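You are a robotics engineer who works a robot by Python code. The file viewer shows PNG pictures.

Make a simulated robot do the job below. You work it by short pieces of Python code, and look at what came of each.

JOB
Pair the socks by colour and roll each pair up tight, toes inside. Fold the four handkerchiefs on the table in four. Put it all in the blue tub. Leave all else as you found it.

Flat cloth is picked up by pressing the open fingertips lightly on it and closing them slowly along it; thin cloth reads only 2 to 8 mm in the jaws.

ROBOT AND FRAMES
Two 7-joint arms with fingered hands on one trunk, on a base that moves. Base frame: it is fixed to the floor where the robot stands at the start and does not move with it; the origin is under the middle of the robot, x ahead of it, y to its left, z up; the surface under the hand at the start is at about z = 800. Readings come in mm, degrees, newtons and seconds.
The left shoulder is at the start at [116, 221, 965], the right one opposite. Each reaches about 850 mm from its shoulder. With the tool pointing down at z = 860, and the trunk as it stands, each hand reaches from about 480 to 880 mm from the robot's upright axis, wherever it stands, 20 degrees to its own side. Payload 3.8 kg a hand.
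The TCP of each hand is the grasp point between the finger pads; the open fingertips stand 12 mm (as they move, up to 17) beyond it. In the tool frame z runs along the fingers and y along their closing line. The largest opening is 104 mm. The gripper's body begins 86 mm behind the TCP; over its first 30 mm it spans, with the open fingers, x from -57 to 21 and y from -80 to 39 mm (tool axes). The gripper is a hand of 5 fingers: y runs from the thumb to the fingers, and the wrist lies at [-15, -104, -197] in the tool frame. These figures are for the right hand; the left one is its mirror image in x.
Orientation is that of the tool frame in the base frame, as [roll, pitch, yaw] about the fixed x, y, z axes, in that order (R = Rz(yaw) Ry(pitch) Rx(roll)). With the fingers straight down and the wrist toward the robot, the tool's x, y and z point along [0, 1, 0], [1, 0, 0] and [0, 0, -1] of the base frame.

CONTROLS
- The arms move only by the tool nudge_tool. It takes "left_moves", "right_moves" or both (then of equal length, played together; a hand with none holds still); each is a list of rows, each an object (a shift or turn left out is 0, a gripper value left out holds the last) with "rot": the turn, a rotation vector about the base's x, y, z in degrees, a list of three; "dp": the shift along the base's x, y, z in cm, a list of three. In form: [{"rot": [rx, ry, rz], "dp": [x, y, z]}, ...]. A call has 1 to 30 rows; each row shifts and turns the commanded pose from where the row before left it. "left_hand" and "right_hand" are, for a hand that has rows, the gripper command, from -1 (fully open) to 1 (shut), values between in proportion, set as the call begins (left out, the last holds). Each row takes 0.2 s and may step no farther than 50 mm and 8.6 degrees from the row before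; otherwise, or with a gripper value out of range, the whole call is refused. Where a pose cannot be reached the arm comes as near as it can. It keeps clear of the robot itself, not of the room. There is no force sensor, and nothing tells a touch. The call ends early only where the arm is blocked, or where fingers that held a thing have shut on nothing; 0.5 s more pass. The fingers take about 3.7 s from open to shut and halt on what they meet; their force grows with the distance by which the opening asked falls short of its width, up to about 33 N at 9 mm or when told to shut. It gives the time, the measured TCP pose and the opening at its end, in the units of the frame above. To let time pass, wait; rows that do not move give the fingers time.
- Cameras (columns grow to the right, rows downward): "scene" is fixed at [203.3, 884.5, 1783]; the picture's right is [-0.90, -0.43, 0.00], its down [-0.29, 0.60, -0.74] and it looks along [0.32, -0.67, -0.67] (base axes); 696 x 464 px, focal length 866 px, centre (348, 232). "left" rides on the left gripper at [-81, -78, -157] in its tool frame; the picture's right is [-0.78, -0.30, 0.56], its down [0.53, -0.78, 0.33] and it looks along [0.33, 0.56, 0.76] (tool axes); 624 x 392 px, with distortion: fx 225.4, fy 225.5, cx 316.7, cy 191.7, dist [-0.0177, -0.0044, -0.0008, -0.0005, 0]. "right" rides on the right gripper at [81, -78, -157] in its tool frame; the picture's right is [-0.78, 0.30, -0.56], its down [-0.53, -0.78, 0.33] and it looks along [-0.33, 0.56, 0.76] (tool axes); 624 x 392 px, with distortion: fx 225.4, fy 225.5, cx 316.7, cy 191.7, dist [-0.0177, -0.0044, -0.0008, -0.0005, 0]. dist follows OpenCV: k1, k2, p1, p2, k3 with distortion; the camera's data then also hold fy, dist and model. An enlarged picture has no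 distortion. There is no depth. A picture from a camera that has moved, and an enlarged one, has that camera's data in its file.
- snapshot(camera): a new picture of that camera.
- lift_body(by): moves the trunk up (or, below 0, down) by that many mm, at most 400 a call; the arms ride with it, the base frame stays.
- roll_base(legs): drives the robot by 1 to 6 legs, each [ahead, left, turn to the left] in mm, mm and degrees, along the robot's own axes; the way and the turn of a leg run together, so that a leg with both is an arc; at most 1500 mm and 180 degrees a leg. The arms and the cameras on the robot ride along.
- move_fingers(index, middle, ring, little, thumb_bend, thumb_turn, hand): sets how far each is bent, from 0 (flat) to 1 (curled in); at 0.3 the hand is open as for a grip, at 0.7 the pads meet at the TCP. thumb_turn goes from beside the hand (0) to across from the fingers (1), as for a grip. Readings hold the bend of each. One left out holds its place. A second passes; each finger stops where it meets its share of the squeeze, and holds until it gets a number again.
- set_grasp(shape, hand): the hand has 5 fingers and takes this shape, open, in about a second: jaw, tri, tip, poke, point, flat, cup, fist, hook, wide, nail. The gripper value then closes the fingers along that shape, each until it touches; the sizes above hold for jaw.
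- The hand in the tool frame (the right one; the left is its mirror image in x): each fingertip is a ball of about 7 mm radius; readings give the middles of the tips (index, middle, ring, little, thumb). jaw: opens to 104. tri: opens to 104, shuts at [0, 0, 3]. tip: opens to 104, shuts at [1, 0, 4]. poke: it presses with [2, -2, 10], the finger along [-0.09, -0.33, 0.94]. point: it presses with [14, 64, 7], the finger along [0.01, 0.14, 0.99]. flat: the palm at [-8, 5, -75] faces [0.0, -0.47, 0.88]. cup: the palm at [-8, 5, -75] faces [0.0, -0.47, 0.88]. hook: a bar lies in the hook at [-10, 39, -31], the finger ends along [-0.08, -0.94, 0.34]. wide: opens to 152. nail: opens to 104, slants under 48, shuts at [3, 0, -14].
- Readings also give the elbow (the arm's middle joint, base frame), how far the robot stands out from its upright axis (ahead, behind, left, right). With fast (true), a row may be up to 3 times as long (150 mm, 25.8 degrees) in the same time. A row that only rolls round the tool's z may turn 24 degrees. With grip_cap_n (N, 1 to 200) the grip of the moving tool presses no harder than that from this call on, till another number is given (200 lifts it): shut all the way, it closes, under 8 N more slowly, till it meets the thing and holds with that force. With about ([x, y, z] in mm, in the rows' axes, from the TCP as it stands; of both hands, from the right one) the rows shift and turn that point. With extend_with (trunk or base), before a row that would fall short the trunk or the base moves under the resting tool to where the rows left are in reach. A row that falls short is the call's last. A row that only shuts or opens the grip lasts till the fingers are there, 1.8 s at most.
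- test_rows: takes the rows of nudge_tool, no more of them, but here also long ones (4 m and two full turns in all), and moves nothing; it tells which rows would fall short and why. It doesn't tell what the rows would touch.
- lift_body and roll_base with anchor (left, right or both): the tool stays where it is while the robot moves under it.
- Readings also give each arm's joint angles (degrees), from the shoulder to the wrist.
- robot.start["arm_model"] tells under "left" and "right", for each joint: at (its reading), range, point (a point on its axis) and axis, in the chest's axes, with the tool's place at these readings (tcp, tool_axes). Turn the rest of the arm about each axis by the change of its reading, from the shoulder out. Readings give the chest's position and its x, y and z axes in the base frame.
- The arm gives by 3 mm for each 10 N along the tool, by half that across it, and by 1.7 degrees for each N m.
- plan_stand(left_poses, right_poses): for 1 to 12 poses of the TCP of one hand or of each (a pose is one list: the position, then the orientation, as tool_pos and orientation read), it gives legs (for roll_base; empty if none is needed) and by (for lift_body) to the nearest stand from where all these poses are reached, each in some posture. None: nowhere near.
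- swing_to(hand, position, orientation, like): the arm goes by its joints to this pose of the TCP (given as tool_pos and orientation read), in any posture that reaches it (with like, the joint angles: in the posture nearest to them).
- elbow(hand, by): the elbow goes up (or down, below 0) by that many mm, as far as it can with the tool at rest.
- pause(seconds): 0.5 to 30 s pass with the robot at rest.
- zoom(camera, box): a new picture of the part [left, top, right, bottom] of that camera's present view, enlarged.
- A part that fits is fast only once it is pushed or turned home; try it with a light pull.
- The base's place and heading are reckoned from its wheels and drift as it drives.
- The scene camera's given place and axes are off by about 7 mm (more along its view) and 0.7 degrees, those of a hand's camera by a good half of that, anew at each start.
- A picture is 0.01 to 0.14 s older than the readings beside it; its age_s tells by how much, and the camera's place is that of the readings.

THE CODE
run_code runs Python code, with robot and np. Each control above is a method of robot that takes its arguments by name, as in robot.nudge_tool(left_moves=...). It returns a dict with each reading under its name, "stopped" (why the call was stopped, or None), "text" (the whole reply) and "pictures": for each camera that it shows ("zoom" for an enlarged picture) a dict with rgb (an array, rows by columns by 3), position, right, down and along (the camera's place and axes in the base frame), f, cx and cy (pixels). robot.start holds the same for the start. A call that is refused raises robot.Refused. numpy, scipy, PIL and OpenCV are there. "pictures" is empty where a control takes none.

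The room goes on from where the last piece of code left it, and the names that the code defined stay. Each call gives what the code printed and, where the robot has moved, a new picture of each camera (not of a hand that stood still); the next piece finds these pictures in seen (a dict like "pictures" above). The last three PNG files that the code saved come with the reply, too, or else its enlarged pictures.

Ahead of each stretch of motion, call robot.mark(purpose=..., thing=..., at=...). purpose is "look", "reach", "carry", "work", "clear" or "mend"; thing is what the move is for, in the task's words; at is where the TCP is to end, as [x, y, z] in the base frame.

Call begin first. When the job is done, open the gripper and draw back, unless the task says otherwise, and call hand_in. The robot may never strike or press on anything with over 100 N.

Request:
begin()

```text
The code runs in /workdir/runs/start0.
time_s: 0.0
left_tool_pos: [504.7, 286.2, 1022.1]
left_orientation: [-179.6, 0.1, 89.9]
left_opening: 103.7
left_shape: jaw
left_bend: [0.3, 0.3, 0.3, 0.3, 0.3, 0.97]
left_fingertips: [[-6.3, 57.6, 3.0], [11.2, 59.2, 4.9], [28.4, 60.3, 0.1], [43.5, 57.3, -19.0], [0.2, -58.3, 0.8]]
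left_joint angles: [141.4, 72.5, -76.0, 113.3, 91.0, -97.3, 40.5]
left_elbow: [213.0, 491.1, 1027.1]
right_tool_pos: [596.0, -183.9, 1024.9]
right_orientation: [-179.8, 0.1, 90.0]
right_opening: 103.7
right_shape: jaw
right_bend: [0.3, 0.3, 0.3, 0.3, 0.3, 0.97]
right_fingertips: [[6.0, 58.0, 3.0], [-10.1, 58.7, 3.5], [-28.1, 58.7, -0.3], [-43.2, 56.9, -18.9], [0.7, -59.3, 2.0]]
right_joint angles: [130.8, 47.1, -69.9, 96.8, -101.4, 98.0, -133.2]
right_elbow: [320.0, -416.0, 1045.2]
trunk travel left (down, up): [-71.0, 385.0]
robot x, y, heading: [-2.1, -3.4, -0.3]
stands out: [670.0, 320.0, 560.0, 490.0]
chest position: [79.2, 0.2, 979.5]
chest axes: [[0.9268, 0.0, -0.3756], [0.0, 1.0, 0.0], [0.3756, 0.0, 0.9268]]
at 0 s; pictures: scene, right, left
```

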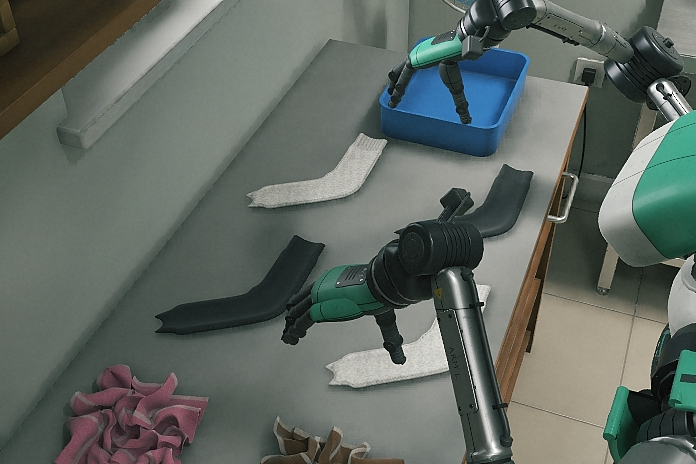

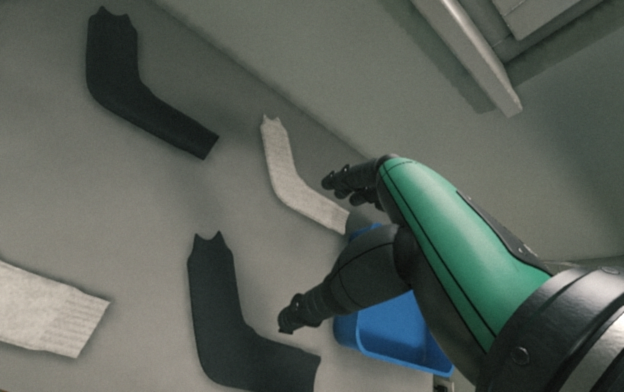

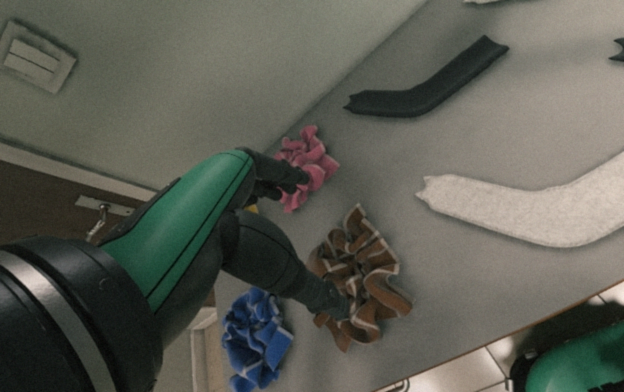

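```python
import numpy as np, cv2
from PIL import Image
print(robot.start.keys())
for k,v in robot.start['pictures'].items():
    print(k,{a:(b if a!='rgb' else b.shape) for a,b in v.items()})
print(robot.start['arm_model'])
print(robot.start['text'])
import os; print(os.listdir('.'))
```

```text
dict_keys(['stopped', 'text', 'time_s', 'left_tool_pos', 'left_orientation', 'left_opening', 'left_shape', 'left_bend', 'left_fingertips', 'left_joint angles', 'left_elbow', 'right_tool_pos', 'right_orientation', 'right_opening', 'right_shape', 'right_bend', 'right_fingertips', 'right_joint angles', 'right_elbow', 'trunk travel left (down, up)', 'robot x, y, heading', 'stands out', 'chest position', 'chest axes', 'pictures', 'arm_model'])
scene {'position': array([ 203.3,  884.5, 1783. ]), 'right': array([-0.9008, -0.4343,  0.    ]), 'down': array([-0.2912,  0.6041, -0.7418]), 'along': array([ 0.3222, -0.6682, -0.6706]), 'f': 865.8, 'cx': 348.0, 'cy': 232.0, 'age_s': 0.081, 'rgb': (464, 696, 3)}
right {'position': array([ 518.3, -102.6, 1181.8]), 'right': array([ 0.2982, -0.7759,  0.5559]), 'down': array([-0.7795, -0.534 , -0.3273]), 'along': array([ 0.5507, -0.3358, -0.7642]), 'f': 225.4, 'cx': 316.7, 'cy': 191.7, 'fy': 225.5, 'dist': array([-0.0177, -0.0044, -0.0008, -0.0005,  0.    ]), 'model': 'radial', 'age_s': 0.096, 'rgb': (392, 624, 3)}
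left {'position': array([ 427.6,  205.9, 1179.5]), 'right': array([-0.3033, -0.7766, -0.5521]), 'down': array([-0.7782,  0.5363, -0.3268]), 'along': array([ 0.5499,  0.3306, -0.767 ]), 'f': 225.4, 'cx': 316.7, 'cy': 191.7, 'fy': 225.5, 'dist': array([-0.0177, -0.0044, -0.0008, -0.0005,  0.    ]), 'model': 'radial', 'age_s': 0.103, 'rgb': (392, 624, 3)}
{'left': {'at': [141.43, 72.51, -75.99, 113.26, 90.95, -97.27, 40.54], 'range': [[-66.0, 170.0], [-23.0, 147.0], [-147.0, 147.0], [2.0, 144.0], [-164.0, 164.0], [-115.0, 115.0], [-172.0, 172.0]], 'point': [[39.6, 152.0, 0.1], [39.6, 221.1, 0.2], [56.0, 304.6, 20.7], [105.7, 491.0, 94.7], [144.9, 445.8, 185.9], [207.8, 302.1, 344.4], [254.8, 301.9, 315.8]], 'axis': [[0.0, -1.0, 0.0], [-0.7821, 0.0, 0.6232], [-0.1872, -0.9538, -0.235], [0.9027, -0.0727, -0.424], [-0.282, 0.6445, -0.7108], [-0.3399, -0.7599, -0.5541], [-0.8543, 0.0032, 0.5198]], 'slides': [False, False, False, False, False, False, False], 'tcp': [377.7, 286.4, 199.7], 'tool_axes': [[0.0028, 1.0, -0.0016], [0.9292, -0.002, 0.3695], [0.3695, -0.0025, -0.9292]]}, 'right': {'at': [130.83, 47.07, -69.87, 96.8, -101.42, 98.03, -133.25], 'range': [[-66.0, 170.0], [-23.0, 147.0], [-147.0, 147.0], [2.0, 144.0], [-164.0, 164.0], [-115.0, 115.0], [-172.0, 172.0]], 'point': [[39.6, -152.1, 0.1], [39.6, -221.1, 0.1], [84.7, -285.3, 39.2], [198.7, -416.1, 151.2], [239.2, -359.6, 235.3], [290.9, -198.6, 380.7], [338.0, -198.7, 352.3]], 'axis': [[0.0, -1.0, 0.0], [0.6541, 0.0, -0.7564], [0.5152, -0.7322, 0.4455], [-0.8048, -0.2344, 0.5454], [0.2319, 0.7216, 0.6523], [-0.3762, 0.6849, -0.624], [0.8559, -0.001, -0.5172]], 'slides': [False, False, False, False, False, False, False], 'tcp': [461.3, -183.9, 236.5], 'tool_axes': [[0.0007, 1.0, -0.0008], [0.9281, -0.0003, 0.3723],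 [0.3723, -0.001, -0.9281]]}}
time_s: 0.0
left_tool_pos: [504.7, 286.2, 1022.1]
left_orientation: [-179.6, 0.1, 89.9]
left_opening: 103.7
left_shape: jaw
left_bend: [0.3, 0.3, 0.3, 0.3, 0.3, 0.97]
left_fingertips: [[-6.3, 57.6, 3.0], [11.2, 59.2, 4.9], [28.4, 60.3, 0.1], [43.5, 57.3, -19.0], [0.2, -58.3, 0.8]]
left_joint angles: [141.4, 72.5, -76.0, 113.3, 91.0, -97.3, 40.5]
left_elbow: [213.0, 491.1, 1027.1]
right_tool_pos: [596.0, -183.9, 1024.9]
right_orientation: [-179.8, 0.1, 90.0]
right_opening: 103.7
right_shape: jaw
right_bend: [0.3, 0.3, 0.3, 0.3, 0.3, 0.97]
right_fingertips: [[6.0, 58.0, 3.0], [-10.1, 58.7, 3.5], [-28.1, 58.7, -0.3], [-43.2, 56.9, -18.9], [0.7, -59.3, 2.0]]
right_joint angles: [130.8, 47.1, -69.9, 96.8, -101.4, 98.0, -133.2]
right_elbow: [320.0, -416.0, 1045.2]
trunk travel left (down, up): [-71.0, 385.0]
robot x, y, heading: [-2.1, -3.4, -0.3]
stands out: [670.0, 320.0, 560.0, 490.0]
chest position: [79.2, 0.2, 979.5]
chest axes: [[0.9268, 0.0, -0.3756], [0.0, 1.0, 0.0], [0.3756, 0.0, 0.9268]]
['now.json', '.link', '.new', '.mark', '.shown', 'printed.txt', 'pics']
at 0 s; pictures: none, as the robot has not moved
```

```python
from scipy.spatial.transform import Rotation as Rot
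def proj(cam,P):
    P=np.asarray(P,float); d=P-cam['position']
    x=d@cam['right']; y=d@cam['down']; z=d@cam['along']
    z=np.where(z<1,np.nan,z)
    x=x/z; y=y/z
    if cam.get('dist') is not None:
        k1,k2,p1,p2,k3=cam['dist']; r2=x*x+y*y
        r2=np.where(r2>5,np.nan,r2)
        f=1+k1*r2+k2*r2*r2+k3*r2**3
        x,y=x*f+2*p1*x*y+p2*(r2+2*x*x), y*f+p1*(r2+2*y*y)+2*p2*x*y
    return np.stack([cam['cx']+cam['f']*x, cam['cy']+cam.get('fy',cam['f'])*y],-1)
def ray(cam,u,v):
    if cam.get('dist') is not None:
        K=np.array([[cam['f'],0,cam['cx']],[0,cam.get('fy',cam['f']),cam['cy']],[0,0,1]])
        x,y=cv2.undistortPoints(np.array([[[u,v]]],float),K,np.array(cam['dist']))[0,0]
    else:
        x=(u-cam['cx'])/cam['f']; y=(v-cam['cy'])/cam['f']
    d=cam['along']+x*cam['right']+y*cam['down']
    return d/np.linalg.norm(d)
def onz(cam,u,v,z=800):
    d=ray(cam,u,v); t=(z-cam['position'][2])/d[2]
    return cam['position']+t*d
def tri(obs):
    A=np.zeros((3,3));b=np.zeros(3)
    for cam,u,v in obs:
        d=ray(cam,u,v);M=np.eye(3)-np.outer(d,d);A+=M;b+=M@cam['position']
    P=np.linalg.solve(A,b)
    return P,[np.linalg.norm(np.cross(P-c['position'],ray(c,u,v))) for c,u,v in obs]
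def top(cam,xr=(300,1050),yr=(-650,950),z=800,s=1.0,grid=100,gain=1.0):
    # picture: up = +x, left = +y
    ys=np.arange(yr[1],yr[0],-1/s); xs=np.arange(xr[1],xr[0],-1/s)
    Y,X=np.meshgrid(ys,xs); P=np.stack([X,Y,np.full_like(X,z)],-1)
    uv=np.nan_to_num(proj(cam,P),nan=-100).astype(np.float32)
    im=cv2.remap(cam['rgb'],uv[...,0],uv[...,1],cv2.INTER_CUBIC)
    if gain!=1: im=np.clip(im.astype(float)*gain,0,255).astype(np.uint8)
    im=np.ascontiguousarray(im)
    if grid:
        ov=im.copy()
        for x in range(int(np.ceil(xr[0]/grid)*grid),int(xr[1])+1,grid):
            r=int(round((xr[1]-x)*s)); cv2.line(ov,(0,r),(im.shape[1],r),(255,255,0),1)
        for y in range(int(np.ceil(yr[0]/grid)*grid),int(yr[1])+1,grid):
            c=int(round((yr[1]-y)*s)); cv2.line(ov,(c,0),(c,im.shape[0]),(255,255,0),1)
        im=cv2.addWeighted(ov,0.3,im,0.7,0)
        for x in range(int(np.ceil(xr[0]/grid)*grid),int(xr[1])+1,grid):
            r=int(round((xr[1]-x)*s)); cv2.putText(im,str(x),(2,r-2),0,0.4,(255,255,0),1)
        for y in range(int(np.ceil(yr[0]/grid)*grid),int(yr[1])+1,grid):
            c=int(round((yr[1]-y)*s)); cv2.putText(im,str(y),(c+2,11),0,0.4,(255,255,0),1)
    return im
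def save(im,n): Image.fromarray(im).save(n)
P0=robot.start['pictures']
for k in P0: save(top(P0[k],s=0.8),f'top_{k}.png')
```

```text
at 0 s; pictures: top_scene.png, top_right.png, top_left.png
```

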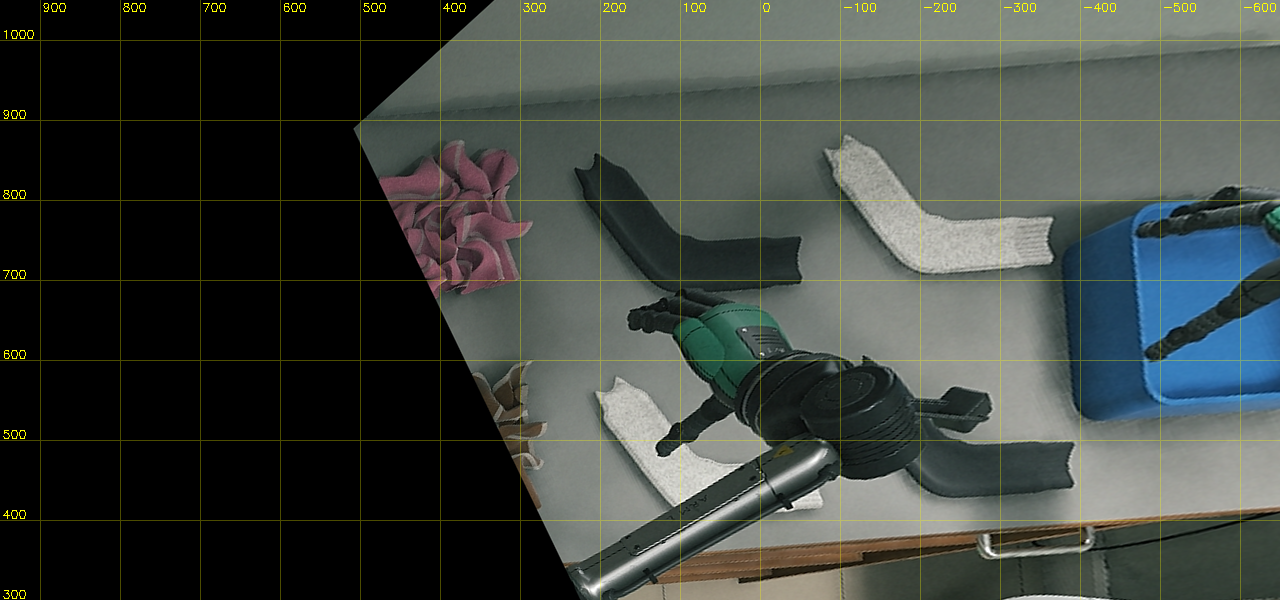

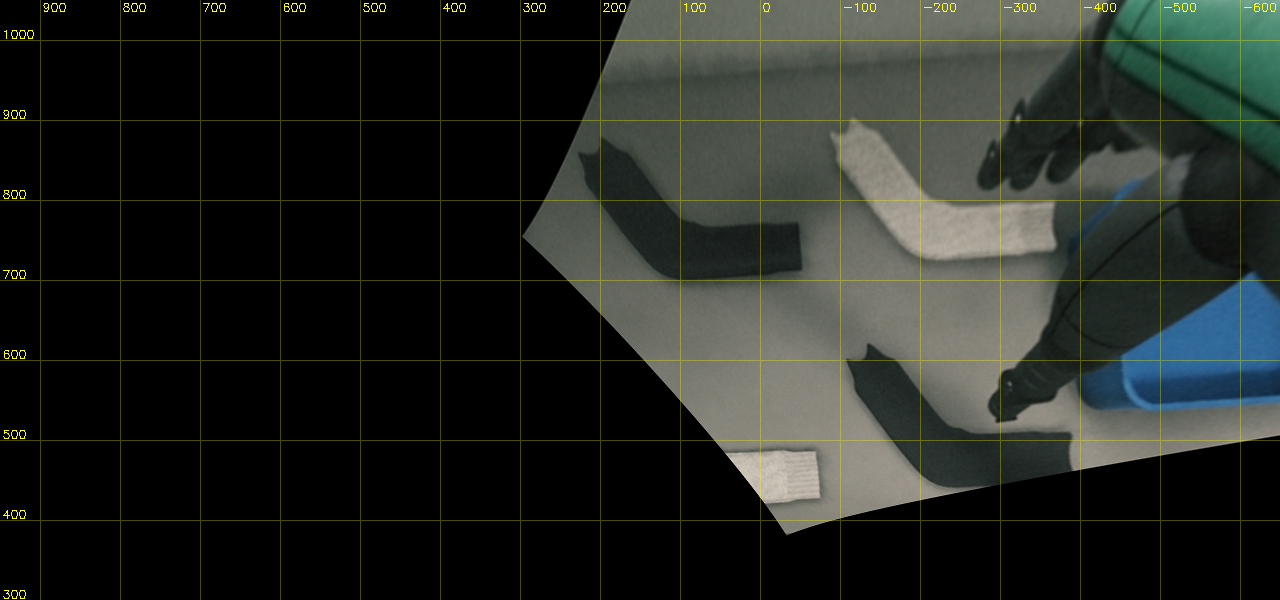

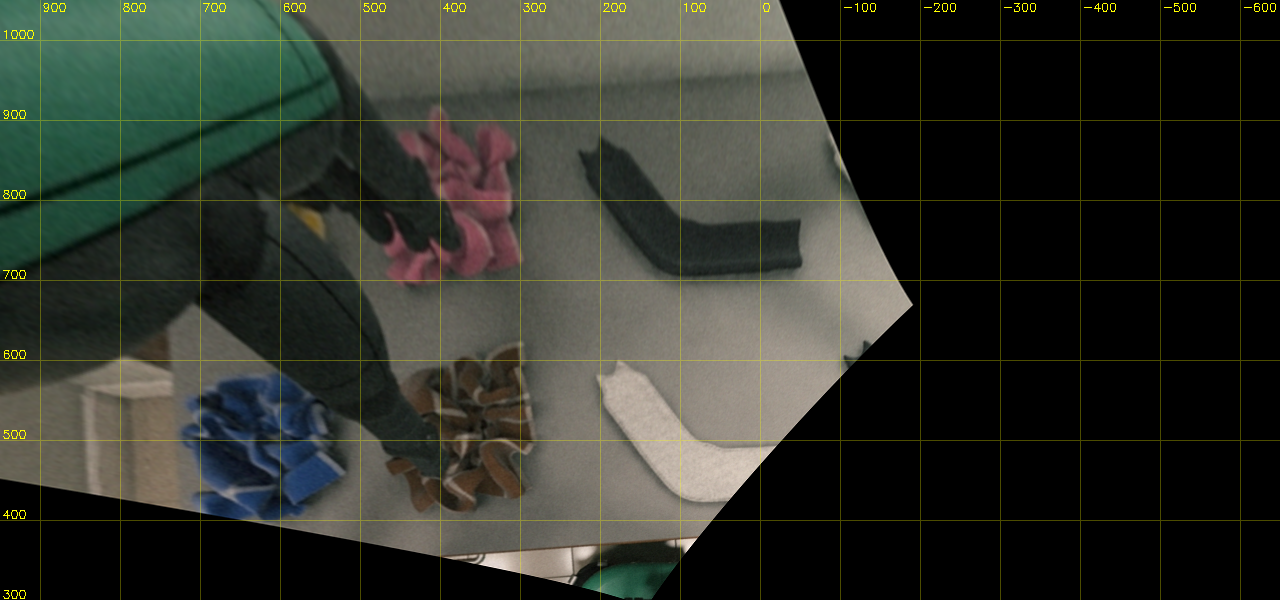

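```python
def zoom(cam,box,name=None):
    r=robot.zoom(camera=cam,box=list(box)); p=r['pictures']['zoom']
    if name: save(p['rgb'],name)
    return p
z1=zoom('scene',[40,330,240,464],'z1.png')
z2=zoom('scene',[230,110,410,230],'z2.png')
z3=zoom('left',[200,180,440,392],'z3.png')
print({a:(b if a!='rgb' else b.shape) for a,b in z3.items()})
```

```text
{'position': array([ 427.6,  205.9, 1179.5]), 'right': array([-0.3033, -0.7766, -0.5521]), 'down': array([-0.7782,  0.5363, -0.3268]), 'along': array([ 0.5499,  0.3306, -0.767 ]), 'f': 401.7, 'cx': 305.4, 'cy': 20.8, 'age_s': 0.103, 'rgb': (388, 624, 3)}
at 0 s; pictures: z1.png, z2.png, z3.png
```

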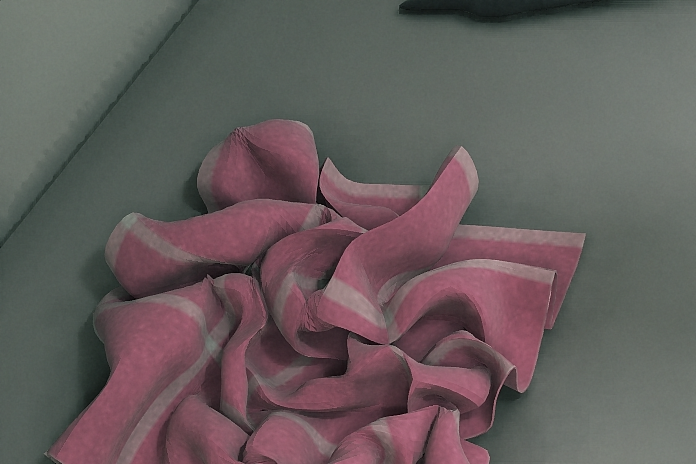

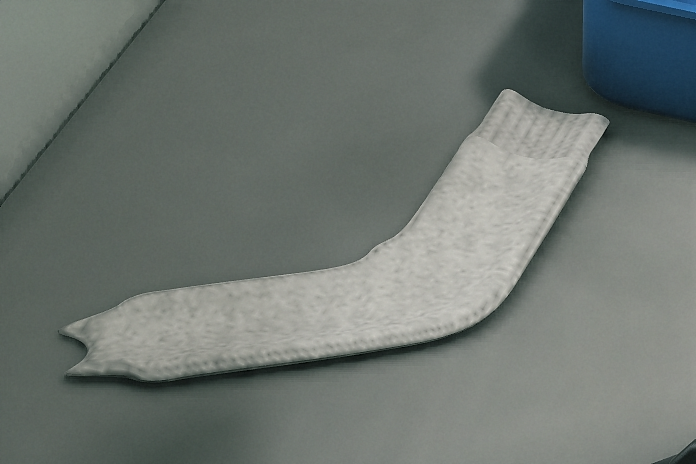

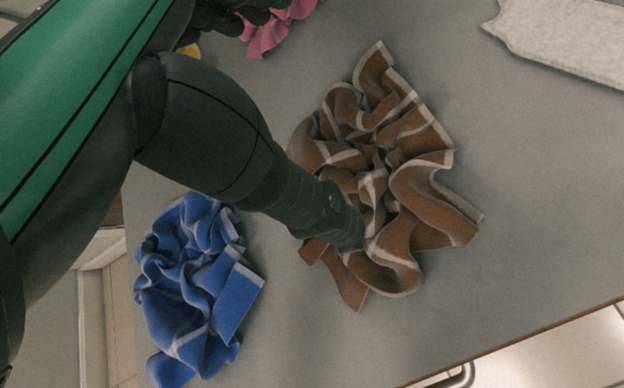

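```python
z4=zoom('scene',[360,30,560,164],'z4.png')
z5=zoom('right',[60,0,260,170],'z5.png')
z6=zoom('left',[330,10,530,140],'z6.png')
```

```text
at 0 s; pictures: z4.png, z5.png, z6.png
```

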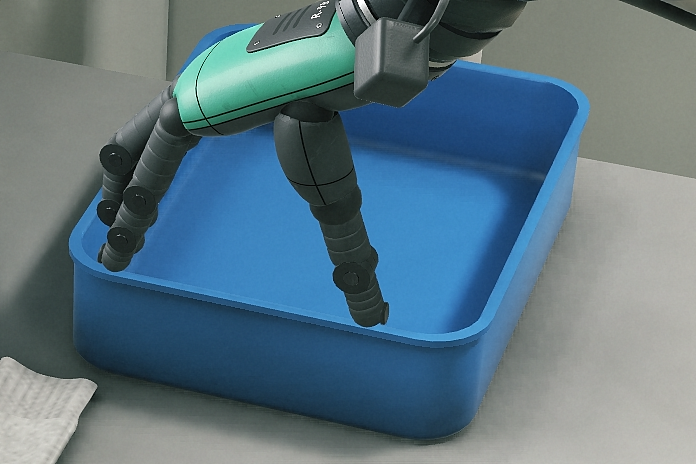

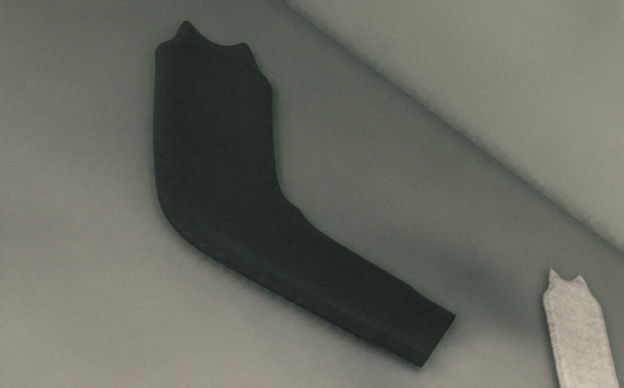

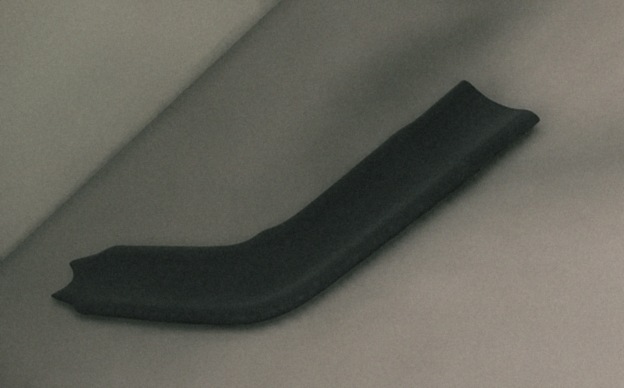

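```python
print(tri([(z5,186,21),(z6,52,296)]))
print(tri([(z5,245,43),(z6,71,263)]))
print(tri([(z5,455,316),(z6,465,81)]))
print(tri([(z5,422,366),(z6,539,120)]))
# tub
for uv in [(85,365),(450,440)]: print('tub foot',onz(z4,*uv,800))
for h in (870,880,890,900):
    print(h,[np.round(onz(z4,*uv,h)[:2]) for uv in [(72,255),(465,343),(590,92),(215,28)]])
z7=zoom('scene',[140,220,340,354],'z7.png')
z8=zoom('right',[300,200,480,392],'z8.png')
z9=zoom('right',[0,230,160,380],'z9.png')
```

```text
(array([859.67280315, 227.31061411, 799.74940125]), [np.float64(0.07369223375139995), np.float64(0.07369223375165157)])
(array([879.97780905, 200.02975889, 797.57704245]), [np.float64(0.36880977568304807), np.float64(0.36880977568326617)])
(array([770.38511894, -48.07702189, 802.81896859]), [np.float64(0.6373454403722738), np.float64(0.6373454403721284)])
(array([716.63229056, -52.09409148, 797.26467906]), [np.float64(0.8052274068666683), np.float64(0.8052274068668589)])
tub foot [ 733.7193857  -375.82519959  800.        ]
tub foot [ 527.90243343 -398.47016783  800.        ]
870 [array([ 744., -376.]), array([ 525., -390.]), array([ 540., -663.]), array([ 766., -637.])]
880 [array([ 738., -362.]), array([ 521., -376.]), array([ 536., -646.]), array([ 760., -620.])]
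890 [array([ 732., -348.]), array([ 518., -362.]), array([ 533., -629.]), array([ 754., -603.])]
900 [array([ 726., -335.]), array([ 514., -348.]), array([ 529., -612.]), array([ 747., -587.])]
at 0 s; pictures: z7.png, z8.png, z9.png
```

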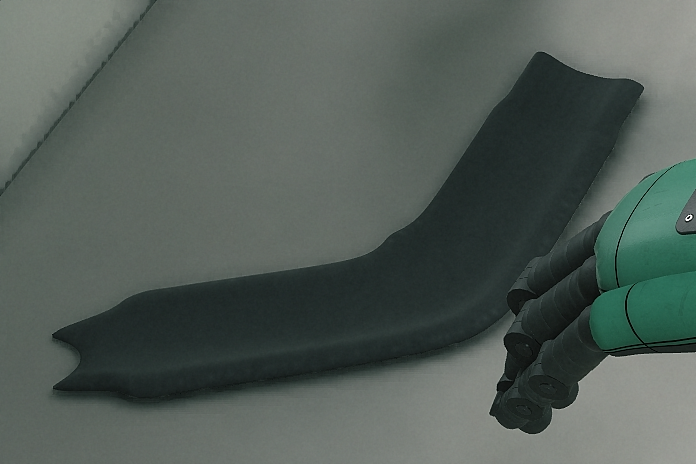

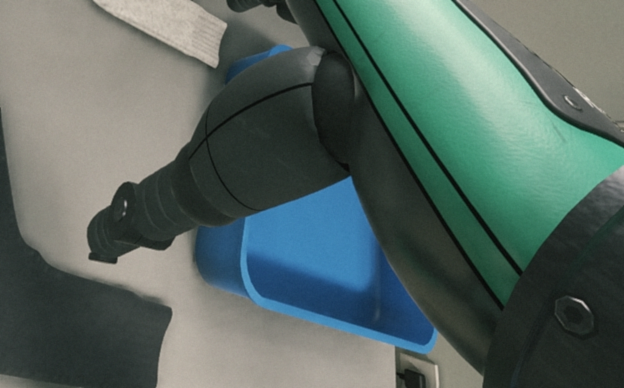

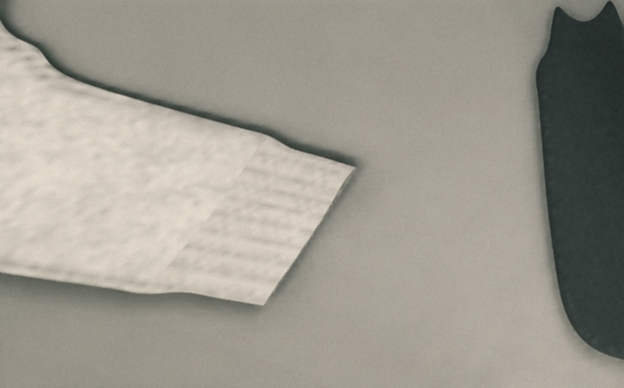

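```python
from scipy.optimize import least_squares
AM=robot.start['arm_model']
S=dict(robot.start)
def upd(r):
    for k,v in r.items():
        if k not in('pictures','text'): S[k]=v
    return r
def rpy2R(o): return Rot.from_euler('xyz',o,degrees=True).as_matrix()
def R2rpy(R): return Rot.from_matrix(R).as_euler('xyz',degrees=True)
def fk_chest(h,q,pts=False):
    m=AM[h]; R=np.eye(3); t=np.zeros(3); P=[]
    for i in range(7):
        a=np.array(m['axis'][i]); a/=np.linalg.norm(a); p=np.array(m['point'][i])
        P.append(R@p+t)
        Ri=Rot.from_rotvec(a*np.radians(q[i]-m['at'][i])).as_matrix()
        t=R@(p-Ri@p)+t; R=R@Ri
    out=(R@np.array(m['tcp'])+t, R@np.array(m['tool_axes']).T)
    return out+(np.array(P),) if pts else out
def chest(): return np.array(S['chest position']),np.array(S['chest axes']).T
def fk(h,q,ch=None,pts=False):
    c,C=ch or chest(); o=fk_chest(h,q,True)
    return (c+C@o[0],C@o[1],c+o[2]@C.T) if pts else (c+C@o[0],C@o[1])
def ik(h,p,R,q0,ch=None,w=0.02):
    lo,hi=np.array(AM[h]['range']).T; lo=lo+3; hi=hi-3
    q0=np.clip(q0,lo+.1,hi-.1)
    def f(q):
        pp,RR=fk(h,q,ch)
        return np.r_[pp-p, 200*Rot.from_matrix(RR@R.T).as_rotvec(), w*(q-q0)]
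    s=least_squares(f,q0,bounds=(lo,hi),max_nfev=60)
    e=s.fun
    return s.x,np.linalg.norm(e[:3]),np.degrees(np.linalg.norm(e[3:6])/200)
for h in('left','right'):
    p,R,P=fk(h,S[h+'_joint angles'],pts=True); print(h,p,R2rpy(R)); print(np.round(P))
# scene camera check
pairs=[((z7,53,391),tri([(z5,186,21),(z6,52,296)])[0]),((z7,53,337),tri([(z5,245,43),(z6,71,263)])[0]),
       ((z7,541,52),tri([(z5,455,316),(z6,465,81)])[0]),((z7,643,85),tri([(z5,422,366),(z6,539,120)])[0])]
for (c,u,v),P in pairs: print(np.round(P,1),np.round(onz(c,u,v,P[2])-P,1))
for h in('left','right'):
    R=rpy2R(S[h+'_orientation']); T=np.array(S[h+'_tool_pos'])+np.array(S[h+'_fingertips'])@R.T
    print(h,np.round(proj(z7 if h=='left' else z4,T)), np.round(proj(P0['scene'],T)))
```

```text
left [ 504.00049262  286.35564334 1022.27430557] [-1.79532913e+02  9.71093803e-02  8.98015342e+01]
[[ 116.  152.  965.]
 [ 116.  221.  965.]
 [ 139.  305.  978.]
 [ 213.  491. 1028.]
 [ 283.  446. 1097.]
 [ 401.  302. 1220.]
 [ 434.  302. 1176.]]
right [ 595.6653189  -183.81724107 1025.00829633] [-1.79750959e+02  1.05369354e-02  8.99299722e+01]
[[ 116. -152.  965.]
 [ 116. -221.  965.]
 [ 172. -285.  984.]
 [ 320. -416. 1045.]
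 [ 389. -360. 1108.]
 [ 492. -199. 1223.]
 [ 525. -199. 1179.]]
[859.7 227.3 799.7] [-20.9   6.6   0. ]
[880.  200.  797.6] [-21.4   6.4   0. ]
[770.4 -48.1 802.8] [-20.2   0.9   0. ]
[716.6 -52.1 797.3] [-18.9  -0.9   0. ]
left [[546. 324.]
 [517. 360.]
 [489. 384.]
 [471. 380.]
 [846. 444.]] [[297. 313.]
 [289. 324.]
 [281. 331.]
 [276. 330.]
 [384. 348.]]
right [[ 82. 242.]
 [ 95. 225.]
 [111. 199.]
 [129. 149.]
 [328. 297.]] [[383. 100.]
 [387.  95.]
 [391.  87.]
 [397.  73.]
 [454. 116.]]
at 0 s; pictures: none, as the robot has not moved
```

```python
Rr=rpy2R(S['right_orientation']); Tr=np.array(S['right_tool_pos'])+np.array(S['right_fingertips'])@Rr.T
Rl=rpy2R(S['left_orientation']); Tl=np.array(S['left_tool_pos'])+np.array(S['left_fingertips'])@Rl.T
SOBS=[(c,u,v,P) for (c,u,v),P in pairs]+[(z4,116,258,Tr[0]),(z4,367,313,Tr[4]),(P0['scene'],397,357,Tl[4])]
SC=np.zeros(6)
def fixs(c,x=None):
    x=SC if x is None else x
    R=Rot.from_rotvec(np.radians(x[:3])).as_matrix(); d=dict(c)
    for k in('right','down','along'): d[k]=R@c[k]
    d['position']=c['position']+x[3:]; return d
def fitscene():
    def f(x):
        e=[(proj(fixs(c,x),P)-[u,v])*866/c['f'] for c,u,v,P in SOBS]
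        return np.r_[np.concatenate(e)/1.5,x[:3]/0.7,x[3:]/7]
    s=least_squares(f,np.zeros(6)); print(np.round(s.x,2),np.round(s.fun,1)); return s.x
SC=fitscene()
save(top(fixs(P0['scene']),xr=(350,1000),yr=(-720,480),s=1.1,grid=50),'t.png')
for h in (860,870,880):
    print(h,[np.round(onz(fixs(z4),*uv,h)[:2]) for uv in [(72,255),(465,343),(590,92),(215,28)]])
print(tri([(fixs(z4),465,343),(z8,252,300)]),tri([(fixs(z4),588,92),(z8,432,350)]))
```

```text
[ 0.16 -0.43  0.18 10.18 -7.58 -0.32] [ 0.6 -0.6  0.4 -0.5 -0.4  0.9 -0.3  1.4  0.2 -0.2 -0.2 -0.3 -0.5 -0.6
  0.2 -0.6  0.3  1.5 -1.1 -0. ]
860 [array([ 771., -393.]), array([ 549., -406.]), array([ 565., -680.]), array([ 794., -656.])]
870 [array([ 765., -379.]), array([ 545., -392.]), array([ 561., -663.]), array([ 787., -639.])]
880 [array([ 759., -366.]), array([ 542., -378.]), array([ 557., -646.]), array([ 781., -622.])]
(array([ 540.91731793, -402.23953706,  870.08505606]), [np.float64(8.434040449773647), np.float64(8.43404044977358)]) (array([ 551.90017932, -617.4428375 ,  896.63254948]), [np.float64(0.1862490923920603), np.float64(0.1862490923919324)])
at 0 s; pictures: t.png
```

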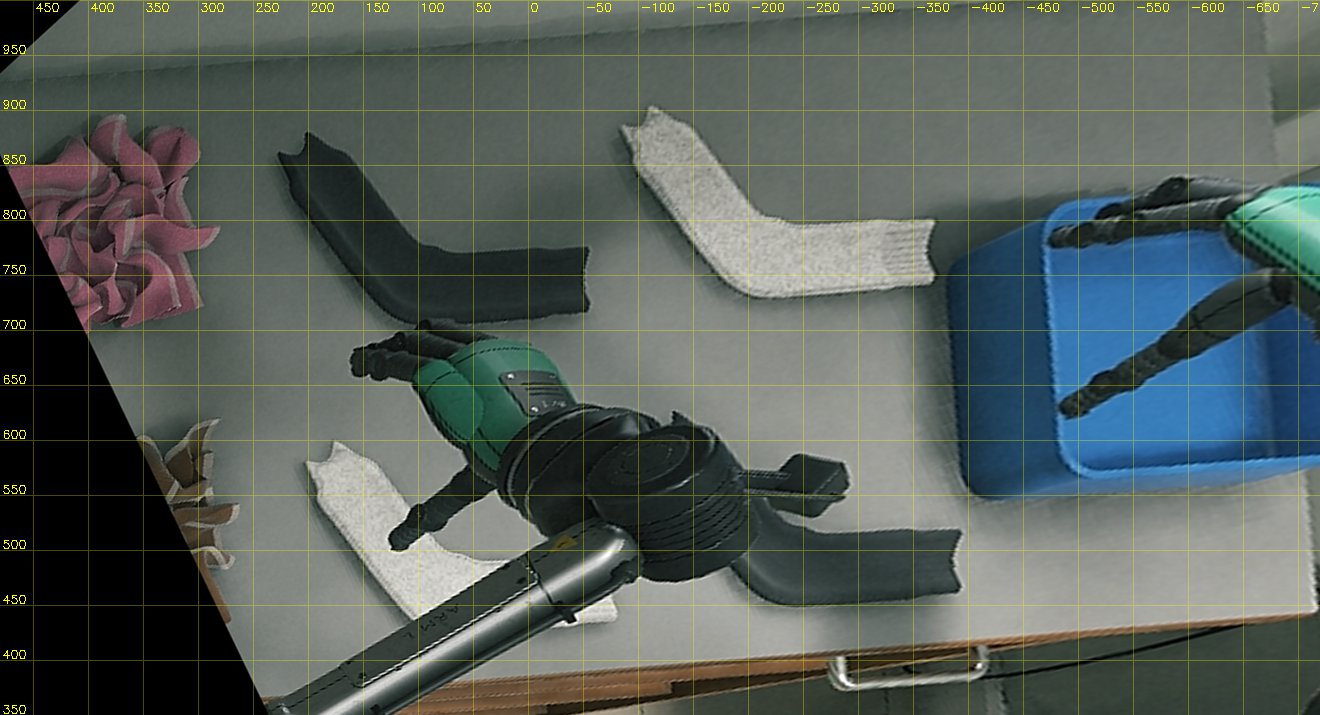

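```python
def Rt(yaw=0,pitch=0,roll=0):
    """fingers down; yaw: heading of thumb->fingers line; pitch>0: fingertips swing toward that heading; roll about the closing line"""
    R0=np.array([[0,1,0],[1,0,0],[0,0,-1]],float).T
    return Rot.from_euler('z',yaw,degrees=True).as_matrix()@Rot.from_euler('y',-pitch,degrees=True).as_matrix()@Rot.from_euler('x',roll,degrees=True).as_matrix()@R0
def pose(p,R): return [float(a) for a in p]+[float(a) for a in R2rpy(R)]
print(Rt(0,20)[:,2])
for name,L,Rr_ in [('whiteA',[pose([868,-121,807],Rt(-45))],[pose([772,-335,807],Rt(0))]),
   ('whiteB',[pose([565,168,815],Rt(-45))],[pose([460,-45,815],Rt(0))]),
   ('blackA',[pose([845,193,807],Rt(-45))],[pose([743,-22,807],Rt(0))]),
   ('blackB',[pose([585,-145,815],Rt(-45))],[pose([489,-360,815],Rt(0))])]:
    r=robot.plan_stand(left_poses=L,right_poses=Rr_); print(name,r['text'])
za=zoom('scene',[470,260,696,464],'za.png')
zb=zoom('left',[420,260,624,392],'zb.png')
```

```text
[ 0.34202014  0.         -0.93969262]
whiteA legs: [[75.0, -150.0, 0.0], [0.0, 0.0, -15.0]]
by: 0.0
whiteB legs: []
by: 0.0
blackA legs: [[75.0, 150.0, 0.0], [0.0, 0.0, -15.0]]
by: 0.0
blackB legs: []
by: 0.0
at 0 s; pictures: scene, za.png, zb.png
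```

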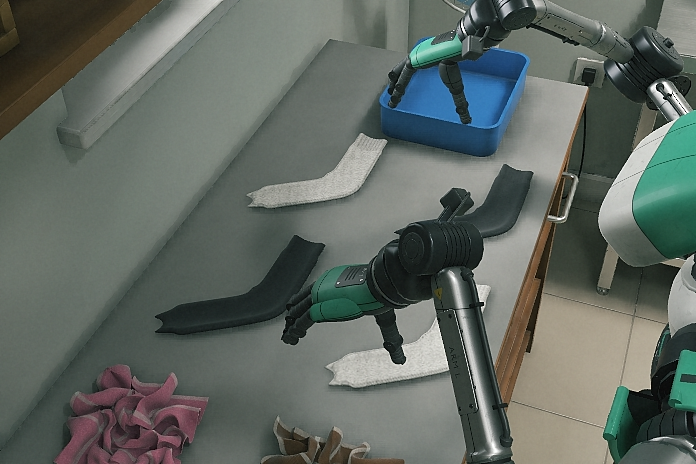

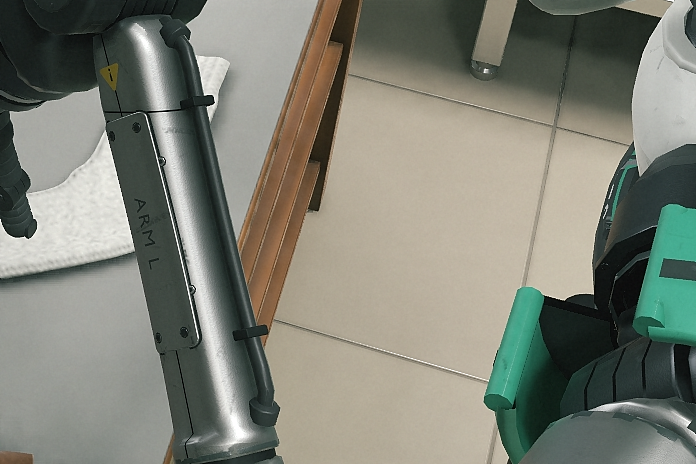

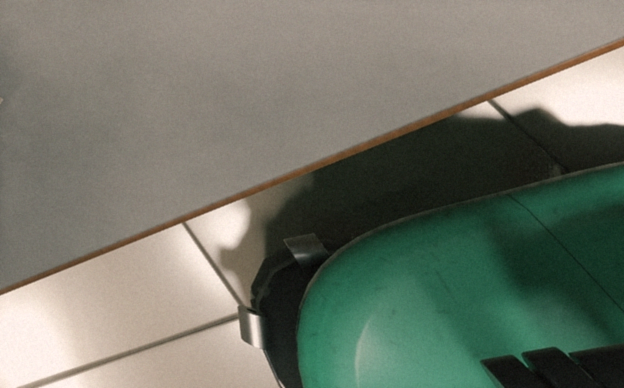

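```python
for z in (100,200,300,400):
    print(z,[np.round(onz(zb,u,v,z)[:2]) for u,v in [(400,222),(600,168),(300,320),(300,238)]])
print('edge',[np.round(onz(zb,u,v,797)[:2]) for u,v in [(0,290),(300,163),(620,38)]])
sc=fixs(P0['scene'])
print('handle',[np.round(onz(sc,u,v,z)[:2]) for z in (720,) for u,v in [(577,178),(566,220)]])
def rows_to(p0,R0,p1,R1,n=1):
    rv=np.degrees(Rot.from_matrix(R1@R0.T).as_rotvec())/n; dp=(np.array(p1)-p0)/10/n
    return [{'rot':[float(a) for a in rv],'dp':[float(a) for a in dp]} for i in range(n)]
def cur(h): return np.array(S[h+'_tool_pos']),rpy2R(S[h+'_orientation'])
def test(h,p,R):
    r=robot.test_rows(**{h+'_moves':rows_to(*cur(h),p,R)}); return r['text']
print(test('left',[845,193,807],Rt(-45)))
print(test('left',[845,193,807],Rt(40,15)))
print(test('left',[845,193,807],Rt(0,15)))
print(test('right',[743,-22,807],Rt(0)))
print(test('left',[585,-145,815],Rt(-45)))
print(test('right',[489,-360,815],Rt(0)))
print(test('right',[460,-45,815],Rt(0)))
```

```text
100 [array([197.,  80.]), array([ 198., -107.]), array([135., 235.]), array([206., 181.])]
200 [array([218.,  91.]), array([219., -78.]), array([162., 232.]), array([226., 183.])]
300 [array([239., 103.]), array([240., -49.]), array([189., 230.]), array([247., 185.])]
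400 [array([261., 115.]), array([262., -20.]), array([216., 227.]), array([267., 188.])]
edge [array([360., 336.]), array([373., 178.]), array([381.,  58.])]
handle [array([ 399., -513.]), array([ 385., -382.])]
left hand would fall short: row 1 (row 1: the arm is stretched; short by 50.0 mm and 5.0 degrees; no clear posture reaches the last pose from here; it does with the base 100.0 mm ahead and 0.0 to the left; it does with the tool turned by [0.0, -30.0, 0.0] degrees about the base axes; with extend_with the robot looks for a place from which the rows are in reach)
left fingertips at the last pose, as now bent (base frame): [[881.0, 148.0, 804.0], [894.0, 159.0, 803.0], [907.0, 171.0, 807.0], [915.0, 183.0, 826.0], [803.0, 235.0, 805.0]]
every row is in reach
left fingertips at the last pose, as now bent (base frame): [[892.0, 225.0, 820.0], [882.0, 239.0, 819.0], [871.0, 252.0, 823.0], [855.0, 258.0, 841.0], [801.0, 157.0, 790.0]]
every row is in reach
left fingertips at the last pose, as now bent (base frame): [[901.0, 187.0, 820.0], [903.0, 204.0, 819.0], [902.0, 221.0, 823.0], [895.0, 236.0, 841.0], [788.0, 193.0, 790.0]]
every row is in reach
right fingertips at the last pose, as now bent (base frame): [[801.0, -16.0, 804.0], [802.0, -33.0, 803.0], [802.0, -50.0, 807.0], [800.0, -65.0, 826.0], [684.0, -22.0, 805.0]]
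every row is in reach
left fingertips at the last pose, as now bent (base frame): [[621.0, -190.0, 812.0], [634.0, -179.0, 811.0], [647.0, -167.0, 815.0], [655.0, -155.0, 834.0], [543.0, -103.0, 813.0]]
every row is in reach
right fingertips at the last pose, as now bent (base frame): [[547.0, -354.0, 812.0], [548.0, -371.0, 811.0], [548.0, -388.0, 815.0], [546.0, -403.0, 834.0], [430.0, -360.0, 813.0]]
every row is in reach
right fingertips at the last pose, as now bent (base frame): [[518.0, -39.0, 812.0], [519.0, -56.0, 811.0], [519.0, -73.0, 815.0], [517.0, -88.0, 834.0], [401.0, -45.0, 813.0]]
at 0 s; pictures: scene
```

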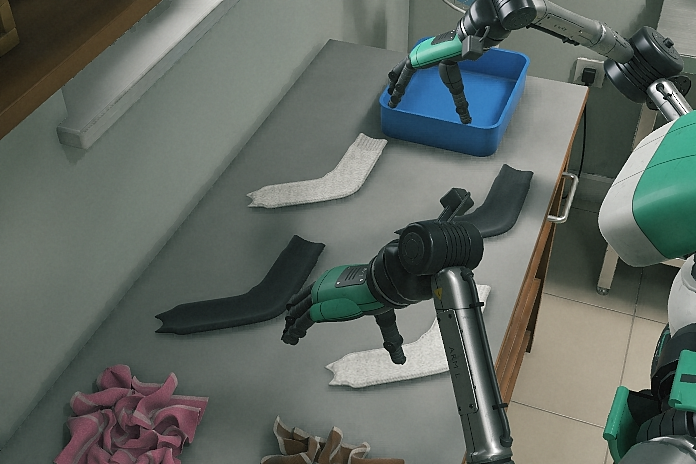

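```python
from scipy.spatial.transform import Slerp
from scipy.interpolate import PchipInterpolator
ZT=796.0
CMD={h:cur(h) for h in('left','right')}
def sync(h=None):
    for k in([h] if h else('left','right')): CMD[k]=cur(k)
def gval(op,mx=104.): return float(np.clip(1-2*op/mx,-1,1))
def dense(h,wps,start=None,smooth=True,N=40):
    """wps: list of (p,R|None); returns function of s in[0,K] and segment costs"""
    p0,R0=start or CMD[h]; Ps=[np.array(p0,float)]; Rs=[R0]
    for p,R in wps:
        Ps.append(Ps[-1] if p is None else np.array(p,float)); Rs.append(Rs[-1] if R is None else R)
    return np.array(Ps),Rot.from_matrix(np.array(Rs))
def plan(left=None,right=None,v=40.,w=7.5,ease=True,nmin=1,smooth=True):
    W={h:dense(h,x) for h,x in(('left',left),('right',right)) if x}
    K=len(next(iter(W.values()))[0])-1
    vs=np.broadcast_to(v,(K,)); ws=np.broadcast_to(w,(K,))
    T=np.full(K,1e-3)
    for h,(P,R) in W.items():
        assert len(P)==K+1
        T=np.maximum(T,np.linalg.norm(np.diff(P,axis=0),axis=1)/vs)
        T=np.maximum(T,np.degrees((R[1:]*R[:-1].inv()).magnitude())/ws)
    t=np.r_[0,np.cumsum(T)]
    n=max(nmin,int(np.ceil(t[-1]+(1 if ease and t[-1]>2 else 0)-1e-6)))
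    while True:
        wt=np.ones(n)
        if ease and n>3: wt[0]=wt[-1]=0.5
        ts=np.r_[0,np.cumsum(wt)]/wt.sum()*t[-1]; ts[-1]=t[-1]; ts=np.minimum(ts,t[-1])
        out={}; ok=True
        for h,(P,R) in W.items():
            pp=PchipInterpolator(t,P)(ts) if (smooth and K>1) else np.stack([np.interp(ts,t,P[:,i]) for i in range(3)],1)
            RR=Slerp(t,R)(ts); out[h]=(pp,RR)
            if np.linalg.norm(np.diff(pp,axis=0),axis=1).max()>49 or np.degrees((RR[1:]*RR[:-1].inv()).magnitude()).max()>8.5: ok=False
        if ok: return out
        n+=1
def torows(pp,RR):
    rv=np.degrees((RR[1:]*RR[:-1].inv()).as_rotvec()); dp=np.diff(pp,axis=0)/10
    return [{'rot':[round(float(a),4) for a in r],'dp':[round(float(a),4) for a in d]} for r,d in zip(rv,dp)]
LAST={}
def report(hs=('left','right')):
    for h in hs:
        p,R=cur(h); e=p-CMD[h][0]; er=np.degrees(Rot.from_matrix(R@CMD[h][1].T).as_rotvec())
        print(f"{h}: tcp {np.round(p,1)} err {np.round(e,1)} rot {np.round(er,1)} open {S[h+'_opening']} elbow {np.round(S[h+'_elbow'])} q {np.round(S[h+'_joint angles']).astype(int)}")
def run(pl,gl=None,gr=None,quiet=False,**kw):
    global LAST
    rows={h:torows(*pl[h]) for h in pl}; n=len(next(iter(rows.values()))); i=0
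    while i<n:
        m=min(30,n-i); a={h+'_moves':rows[h][i:i+m] for h in rows}
        if gl is not None: a['left_hand']=gl
        if gr is not None: a['right_hand']=gr
        r=upd(robot.nudge_tool(**a,**kw)); LAST=r; i+=m
        for h in pl: CMD[h]=(pl[h][0][i].copy(),pl[h][1][i].as_matrix())
        if r['stopped']:
            print('STOPPED',r['stopped']); report(pl.keys())
            for h in pl: sync(h)
            return False
    if not quiet: report(pl.keys())
    return True
def go(left=None,right=None,gl=None,gr=None,v=40.,w=7.5,nmin=1,ease=True,smooth=True,quiet=False,**kw):
    return run(plan(left,right,v,w,ease,nmin,smooth),gl,gr,quiet,**kw)
def chk(left=None,right=None,**kw):
    pl=plan(left,right,**kw); a={}
    for h in pl:
        pp,RR=pl[h]; idx=np.unique(np.round(np.linspace(0,len(pp)-1,min(len(pp),31))).astype(int))
        a[h+'_moves']=torows(pp[idx],RR[idx])
    t=robot.test_rows(**a)['text']; print(len(pp)-1,'rows:',t); return 'every row is in reach' in t
def tips(h):
    p,R=cur(h); return p+np.array(S[h+'_fingertips'])@R.T
def base(legs,**kw):
    r=upd(robot.roll_base(legs=legs,**kw)); sync(); print('base',S['robot x, y, heading'],r['stopped']); return r
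def base_to(x,y,th=0,**kw):
    bx,by,bh=S['robot x, y, heading']; c,s=np.cos(np.radians(bh)),np.sin(np.radians(bh))
    dx,dy=x-bx,y-by
    return base([[float(c*dx+s*dy),float(-s*dx+c*dy),float(th-bh)]],**kw)
def mark(p,t,at): robot.mark(purpose=p,thing=t,at=[float(a) for a in at])
def snap(c): 
    r=robot.snapshot(camera=c); p=r['pictures'][c]; return fixs(p) if c=='scene' else p
def hd(a): return np.array([np.cos(np.radians(a)),np.sin(np.radians(a)),0.])
UP=np.array([0,0,1.])
print('sill',tri([(sc,88,149),(P0['right'],0,0)])[0]*0)
for u,v in [(60,135),(85,148),(68,118),(235,2)]:
    d=ray(sc,u,v); print([np.round(sc['position']+d*(X-sc['position'][0])/d[0]) for X in(900,950)])
for u,v in [(507,118),(521,110),(412,0),(445,0)]:
    c=P0['right'];d=ray(c,u,v); print([np.round(c['position']+d*(X-c['position'][0])/d[0]) for X in(900,950,1000)])
```

```text
sill [0. 0. 0.]
[array([ 900.,  266., 1176.]), array([ 950.,  222., 1131.])]
[array([ 900.,  233., 1134.]), array([ 950.,  186., 1087.])]
[array([ 900.,  247., 1188.]), array([ 950.,  201., 1145.])]
[array([ 900., -133., 1163.]), array([ 950., -206., 1118.])]
[array([ 900., -398., 1118.]), array([ 950., -437., 1110.]), array([1000., -476., 1102.])]
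[array([ 900., -396., 1138.]), array([ 950., -435., 1132.]), array([1000., -473., 1127.])]
[array([ 900., -161., 1114.]), array([ 950., -169., 1105.]), array([1000., -177., 1096.])]
[array([ 900., -191., 1140.]), array([ 950., -202., 1134.]), array([1000., -214., 1129.])]
at 0 s; pictures: none, as the robot has not moved
```

```python
gL=np.array([835,185,0.]); gR=np.array([742,-12,0.])
mark('reach','far black sock',gL+UP*835)
base_to(70,0,0)
L=[(gL+[-25,10,890],Rt(-45)),(gL+UP*832,Rt(-50))]; Rw=[(gR+[-15,-15,890],Rt(2)),(gR+UP*832,Rt(2))]
if chk(L,Rw): go(L,Rw,gl=gval(90),gr=gval(90))
print(np.round(tips('left'),1),np.round(tips('right'),1),S['chest position'])
```

```text
base [71.1, 3.2, 0.4] None
10 rows: every row is in reach
left fingertips at the last pose, as now bent (base frame): [[867.0, 136.0, 830.0], [880.0, 147.0, 829.0], [894.0, 157.0, 833.0], [904.0, 169.0, 852.0], [796.0, 230.0, 831.0]]
right fingertips at the last pose, as now bent (base frame): [[799.0, -4.0, 830.0], [801.0, -21.0, 829.0], [801.0, -38.0, 833.0], [800.0, -53.0, 852.0], [682.0, -14.0, 831.0]]
left: tcp [834.1 185.  832.6] err [-0.9 -0.   0.6] rot [-0.4 -0.   0.1] open 90.8 elbow [459. 338. 977.] q [113  28 -77  45 102 -69 -36]
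right: tcp [741.  -12.  832.4] err [-1.   0.   0.4] rot [-0.3 -0.   0. ] open 90.5 elbow [ 469. -309.  984.] q [ 115   25  -84   88 -120   80 -117]
[[863.8 142.  828.9]
 [875.4 152.4 828.5]
 [888.3 162.4 833.4]
 [900.5 172.7 848.7]
 [799.8 225.5 829.7]] [[792.5  -4.2 828.4]
 [793.6 -21.  829.5]
 [794.8 -37.2 832.4]
 [795.5 -53.1 849.5]
 [687.8 -13.8 830. ]] [152.5, 4.6, 979.2]
at 4 s; pictures: scene, right, left
```

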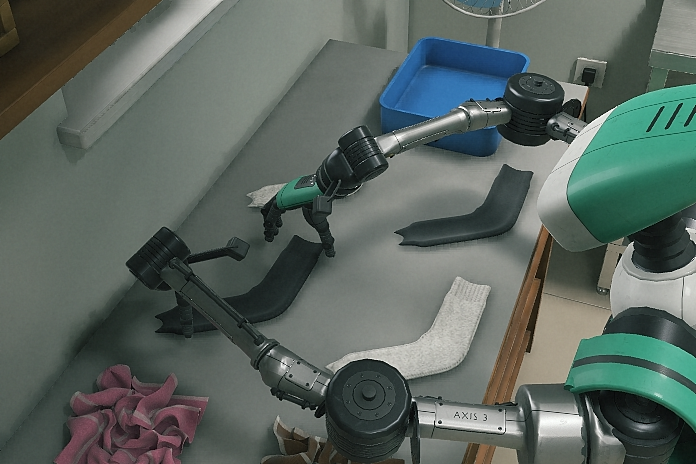

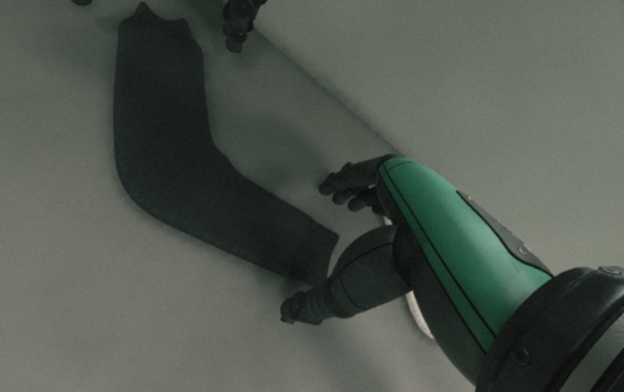

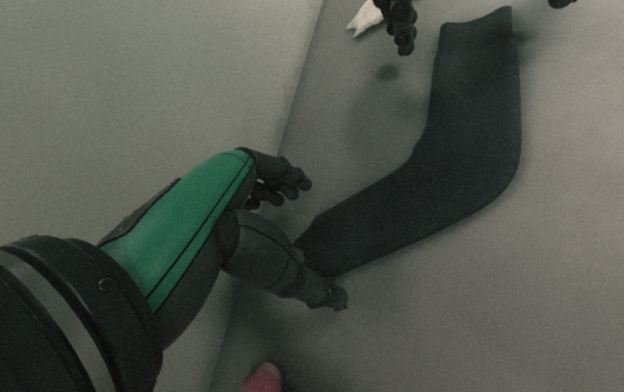

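```python
def mk(im,P,xr,yr,s,col=(255,0,0),r=3,txt=None):
    c=(int(round((yr[1]-P[1])*s)),int(round((xr[1]-P[0])*s))); cv2.circle(im,c,r,col,1)
    if txt: cv2.putText(im,txt,(c[0]+4,c[1]-4),0,0.45,col,1)
def view(cams,xr,yr,z=800,s=2.,grid=50,gain=1.3,hands=True,name='v.png',pts=(),vert=False):
    ims=[]
    for c in cams:
        im=top(c,xr,yr,z,s,grid,gain)
        if hands:
            for h in('left','right'):
                for T in tips(h): mk(im,T,xr,yr,s,r=int(7*s))
                mk(im,cur(h)[0],xr,yr,s,(0,255,255))
        for P in pts: mk(im,P,xr,yr,s,(0,255,0))
        ims.append(im)
    save(np.concatenate(ims,0 if vert else 1),name)
view([seen['left'],seen['right']],(660,920),(-100,270),s=1.8)
save(top(fixs(seen['scene']),xr=(380,950),yr=(-480,280),s=1.6,grid=50),'t.png')
print(tri([(seen['right'],142,2),(z6,52,296)]),tri([(seen['left'],441,24),(z5,455,316)]),tri([(seen['left'],511,6),(z5,422,366)]),tri([(seen['left'],441,24),(seen['right'],339,235)]))
```

```text
(array([859.11437049, 227.25525028, 799.19749168]), [np.float64(0.8581499081175982), np.float64(0.8581499081176309)]) (array([772.74027383, -48.89765838, 804.00980089]), [np.float64(3.313218452350596), np.float64(3.3132184523507675)]) (array([717.156229  , -53.13286426, 798.95673668]), [np.float64(2.127367859454416), np.float64(2.1273678594544143)]) (array([776.64114877, -61.68215378, 794.52920277]), [np.float64(2.3794638195374738), np.float64(2.3794638195374533)])
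at 4 s; pictures: v.png, t.png
```

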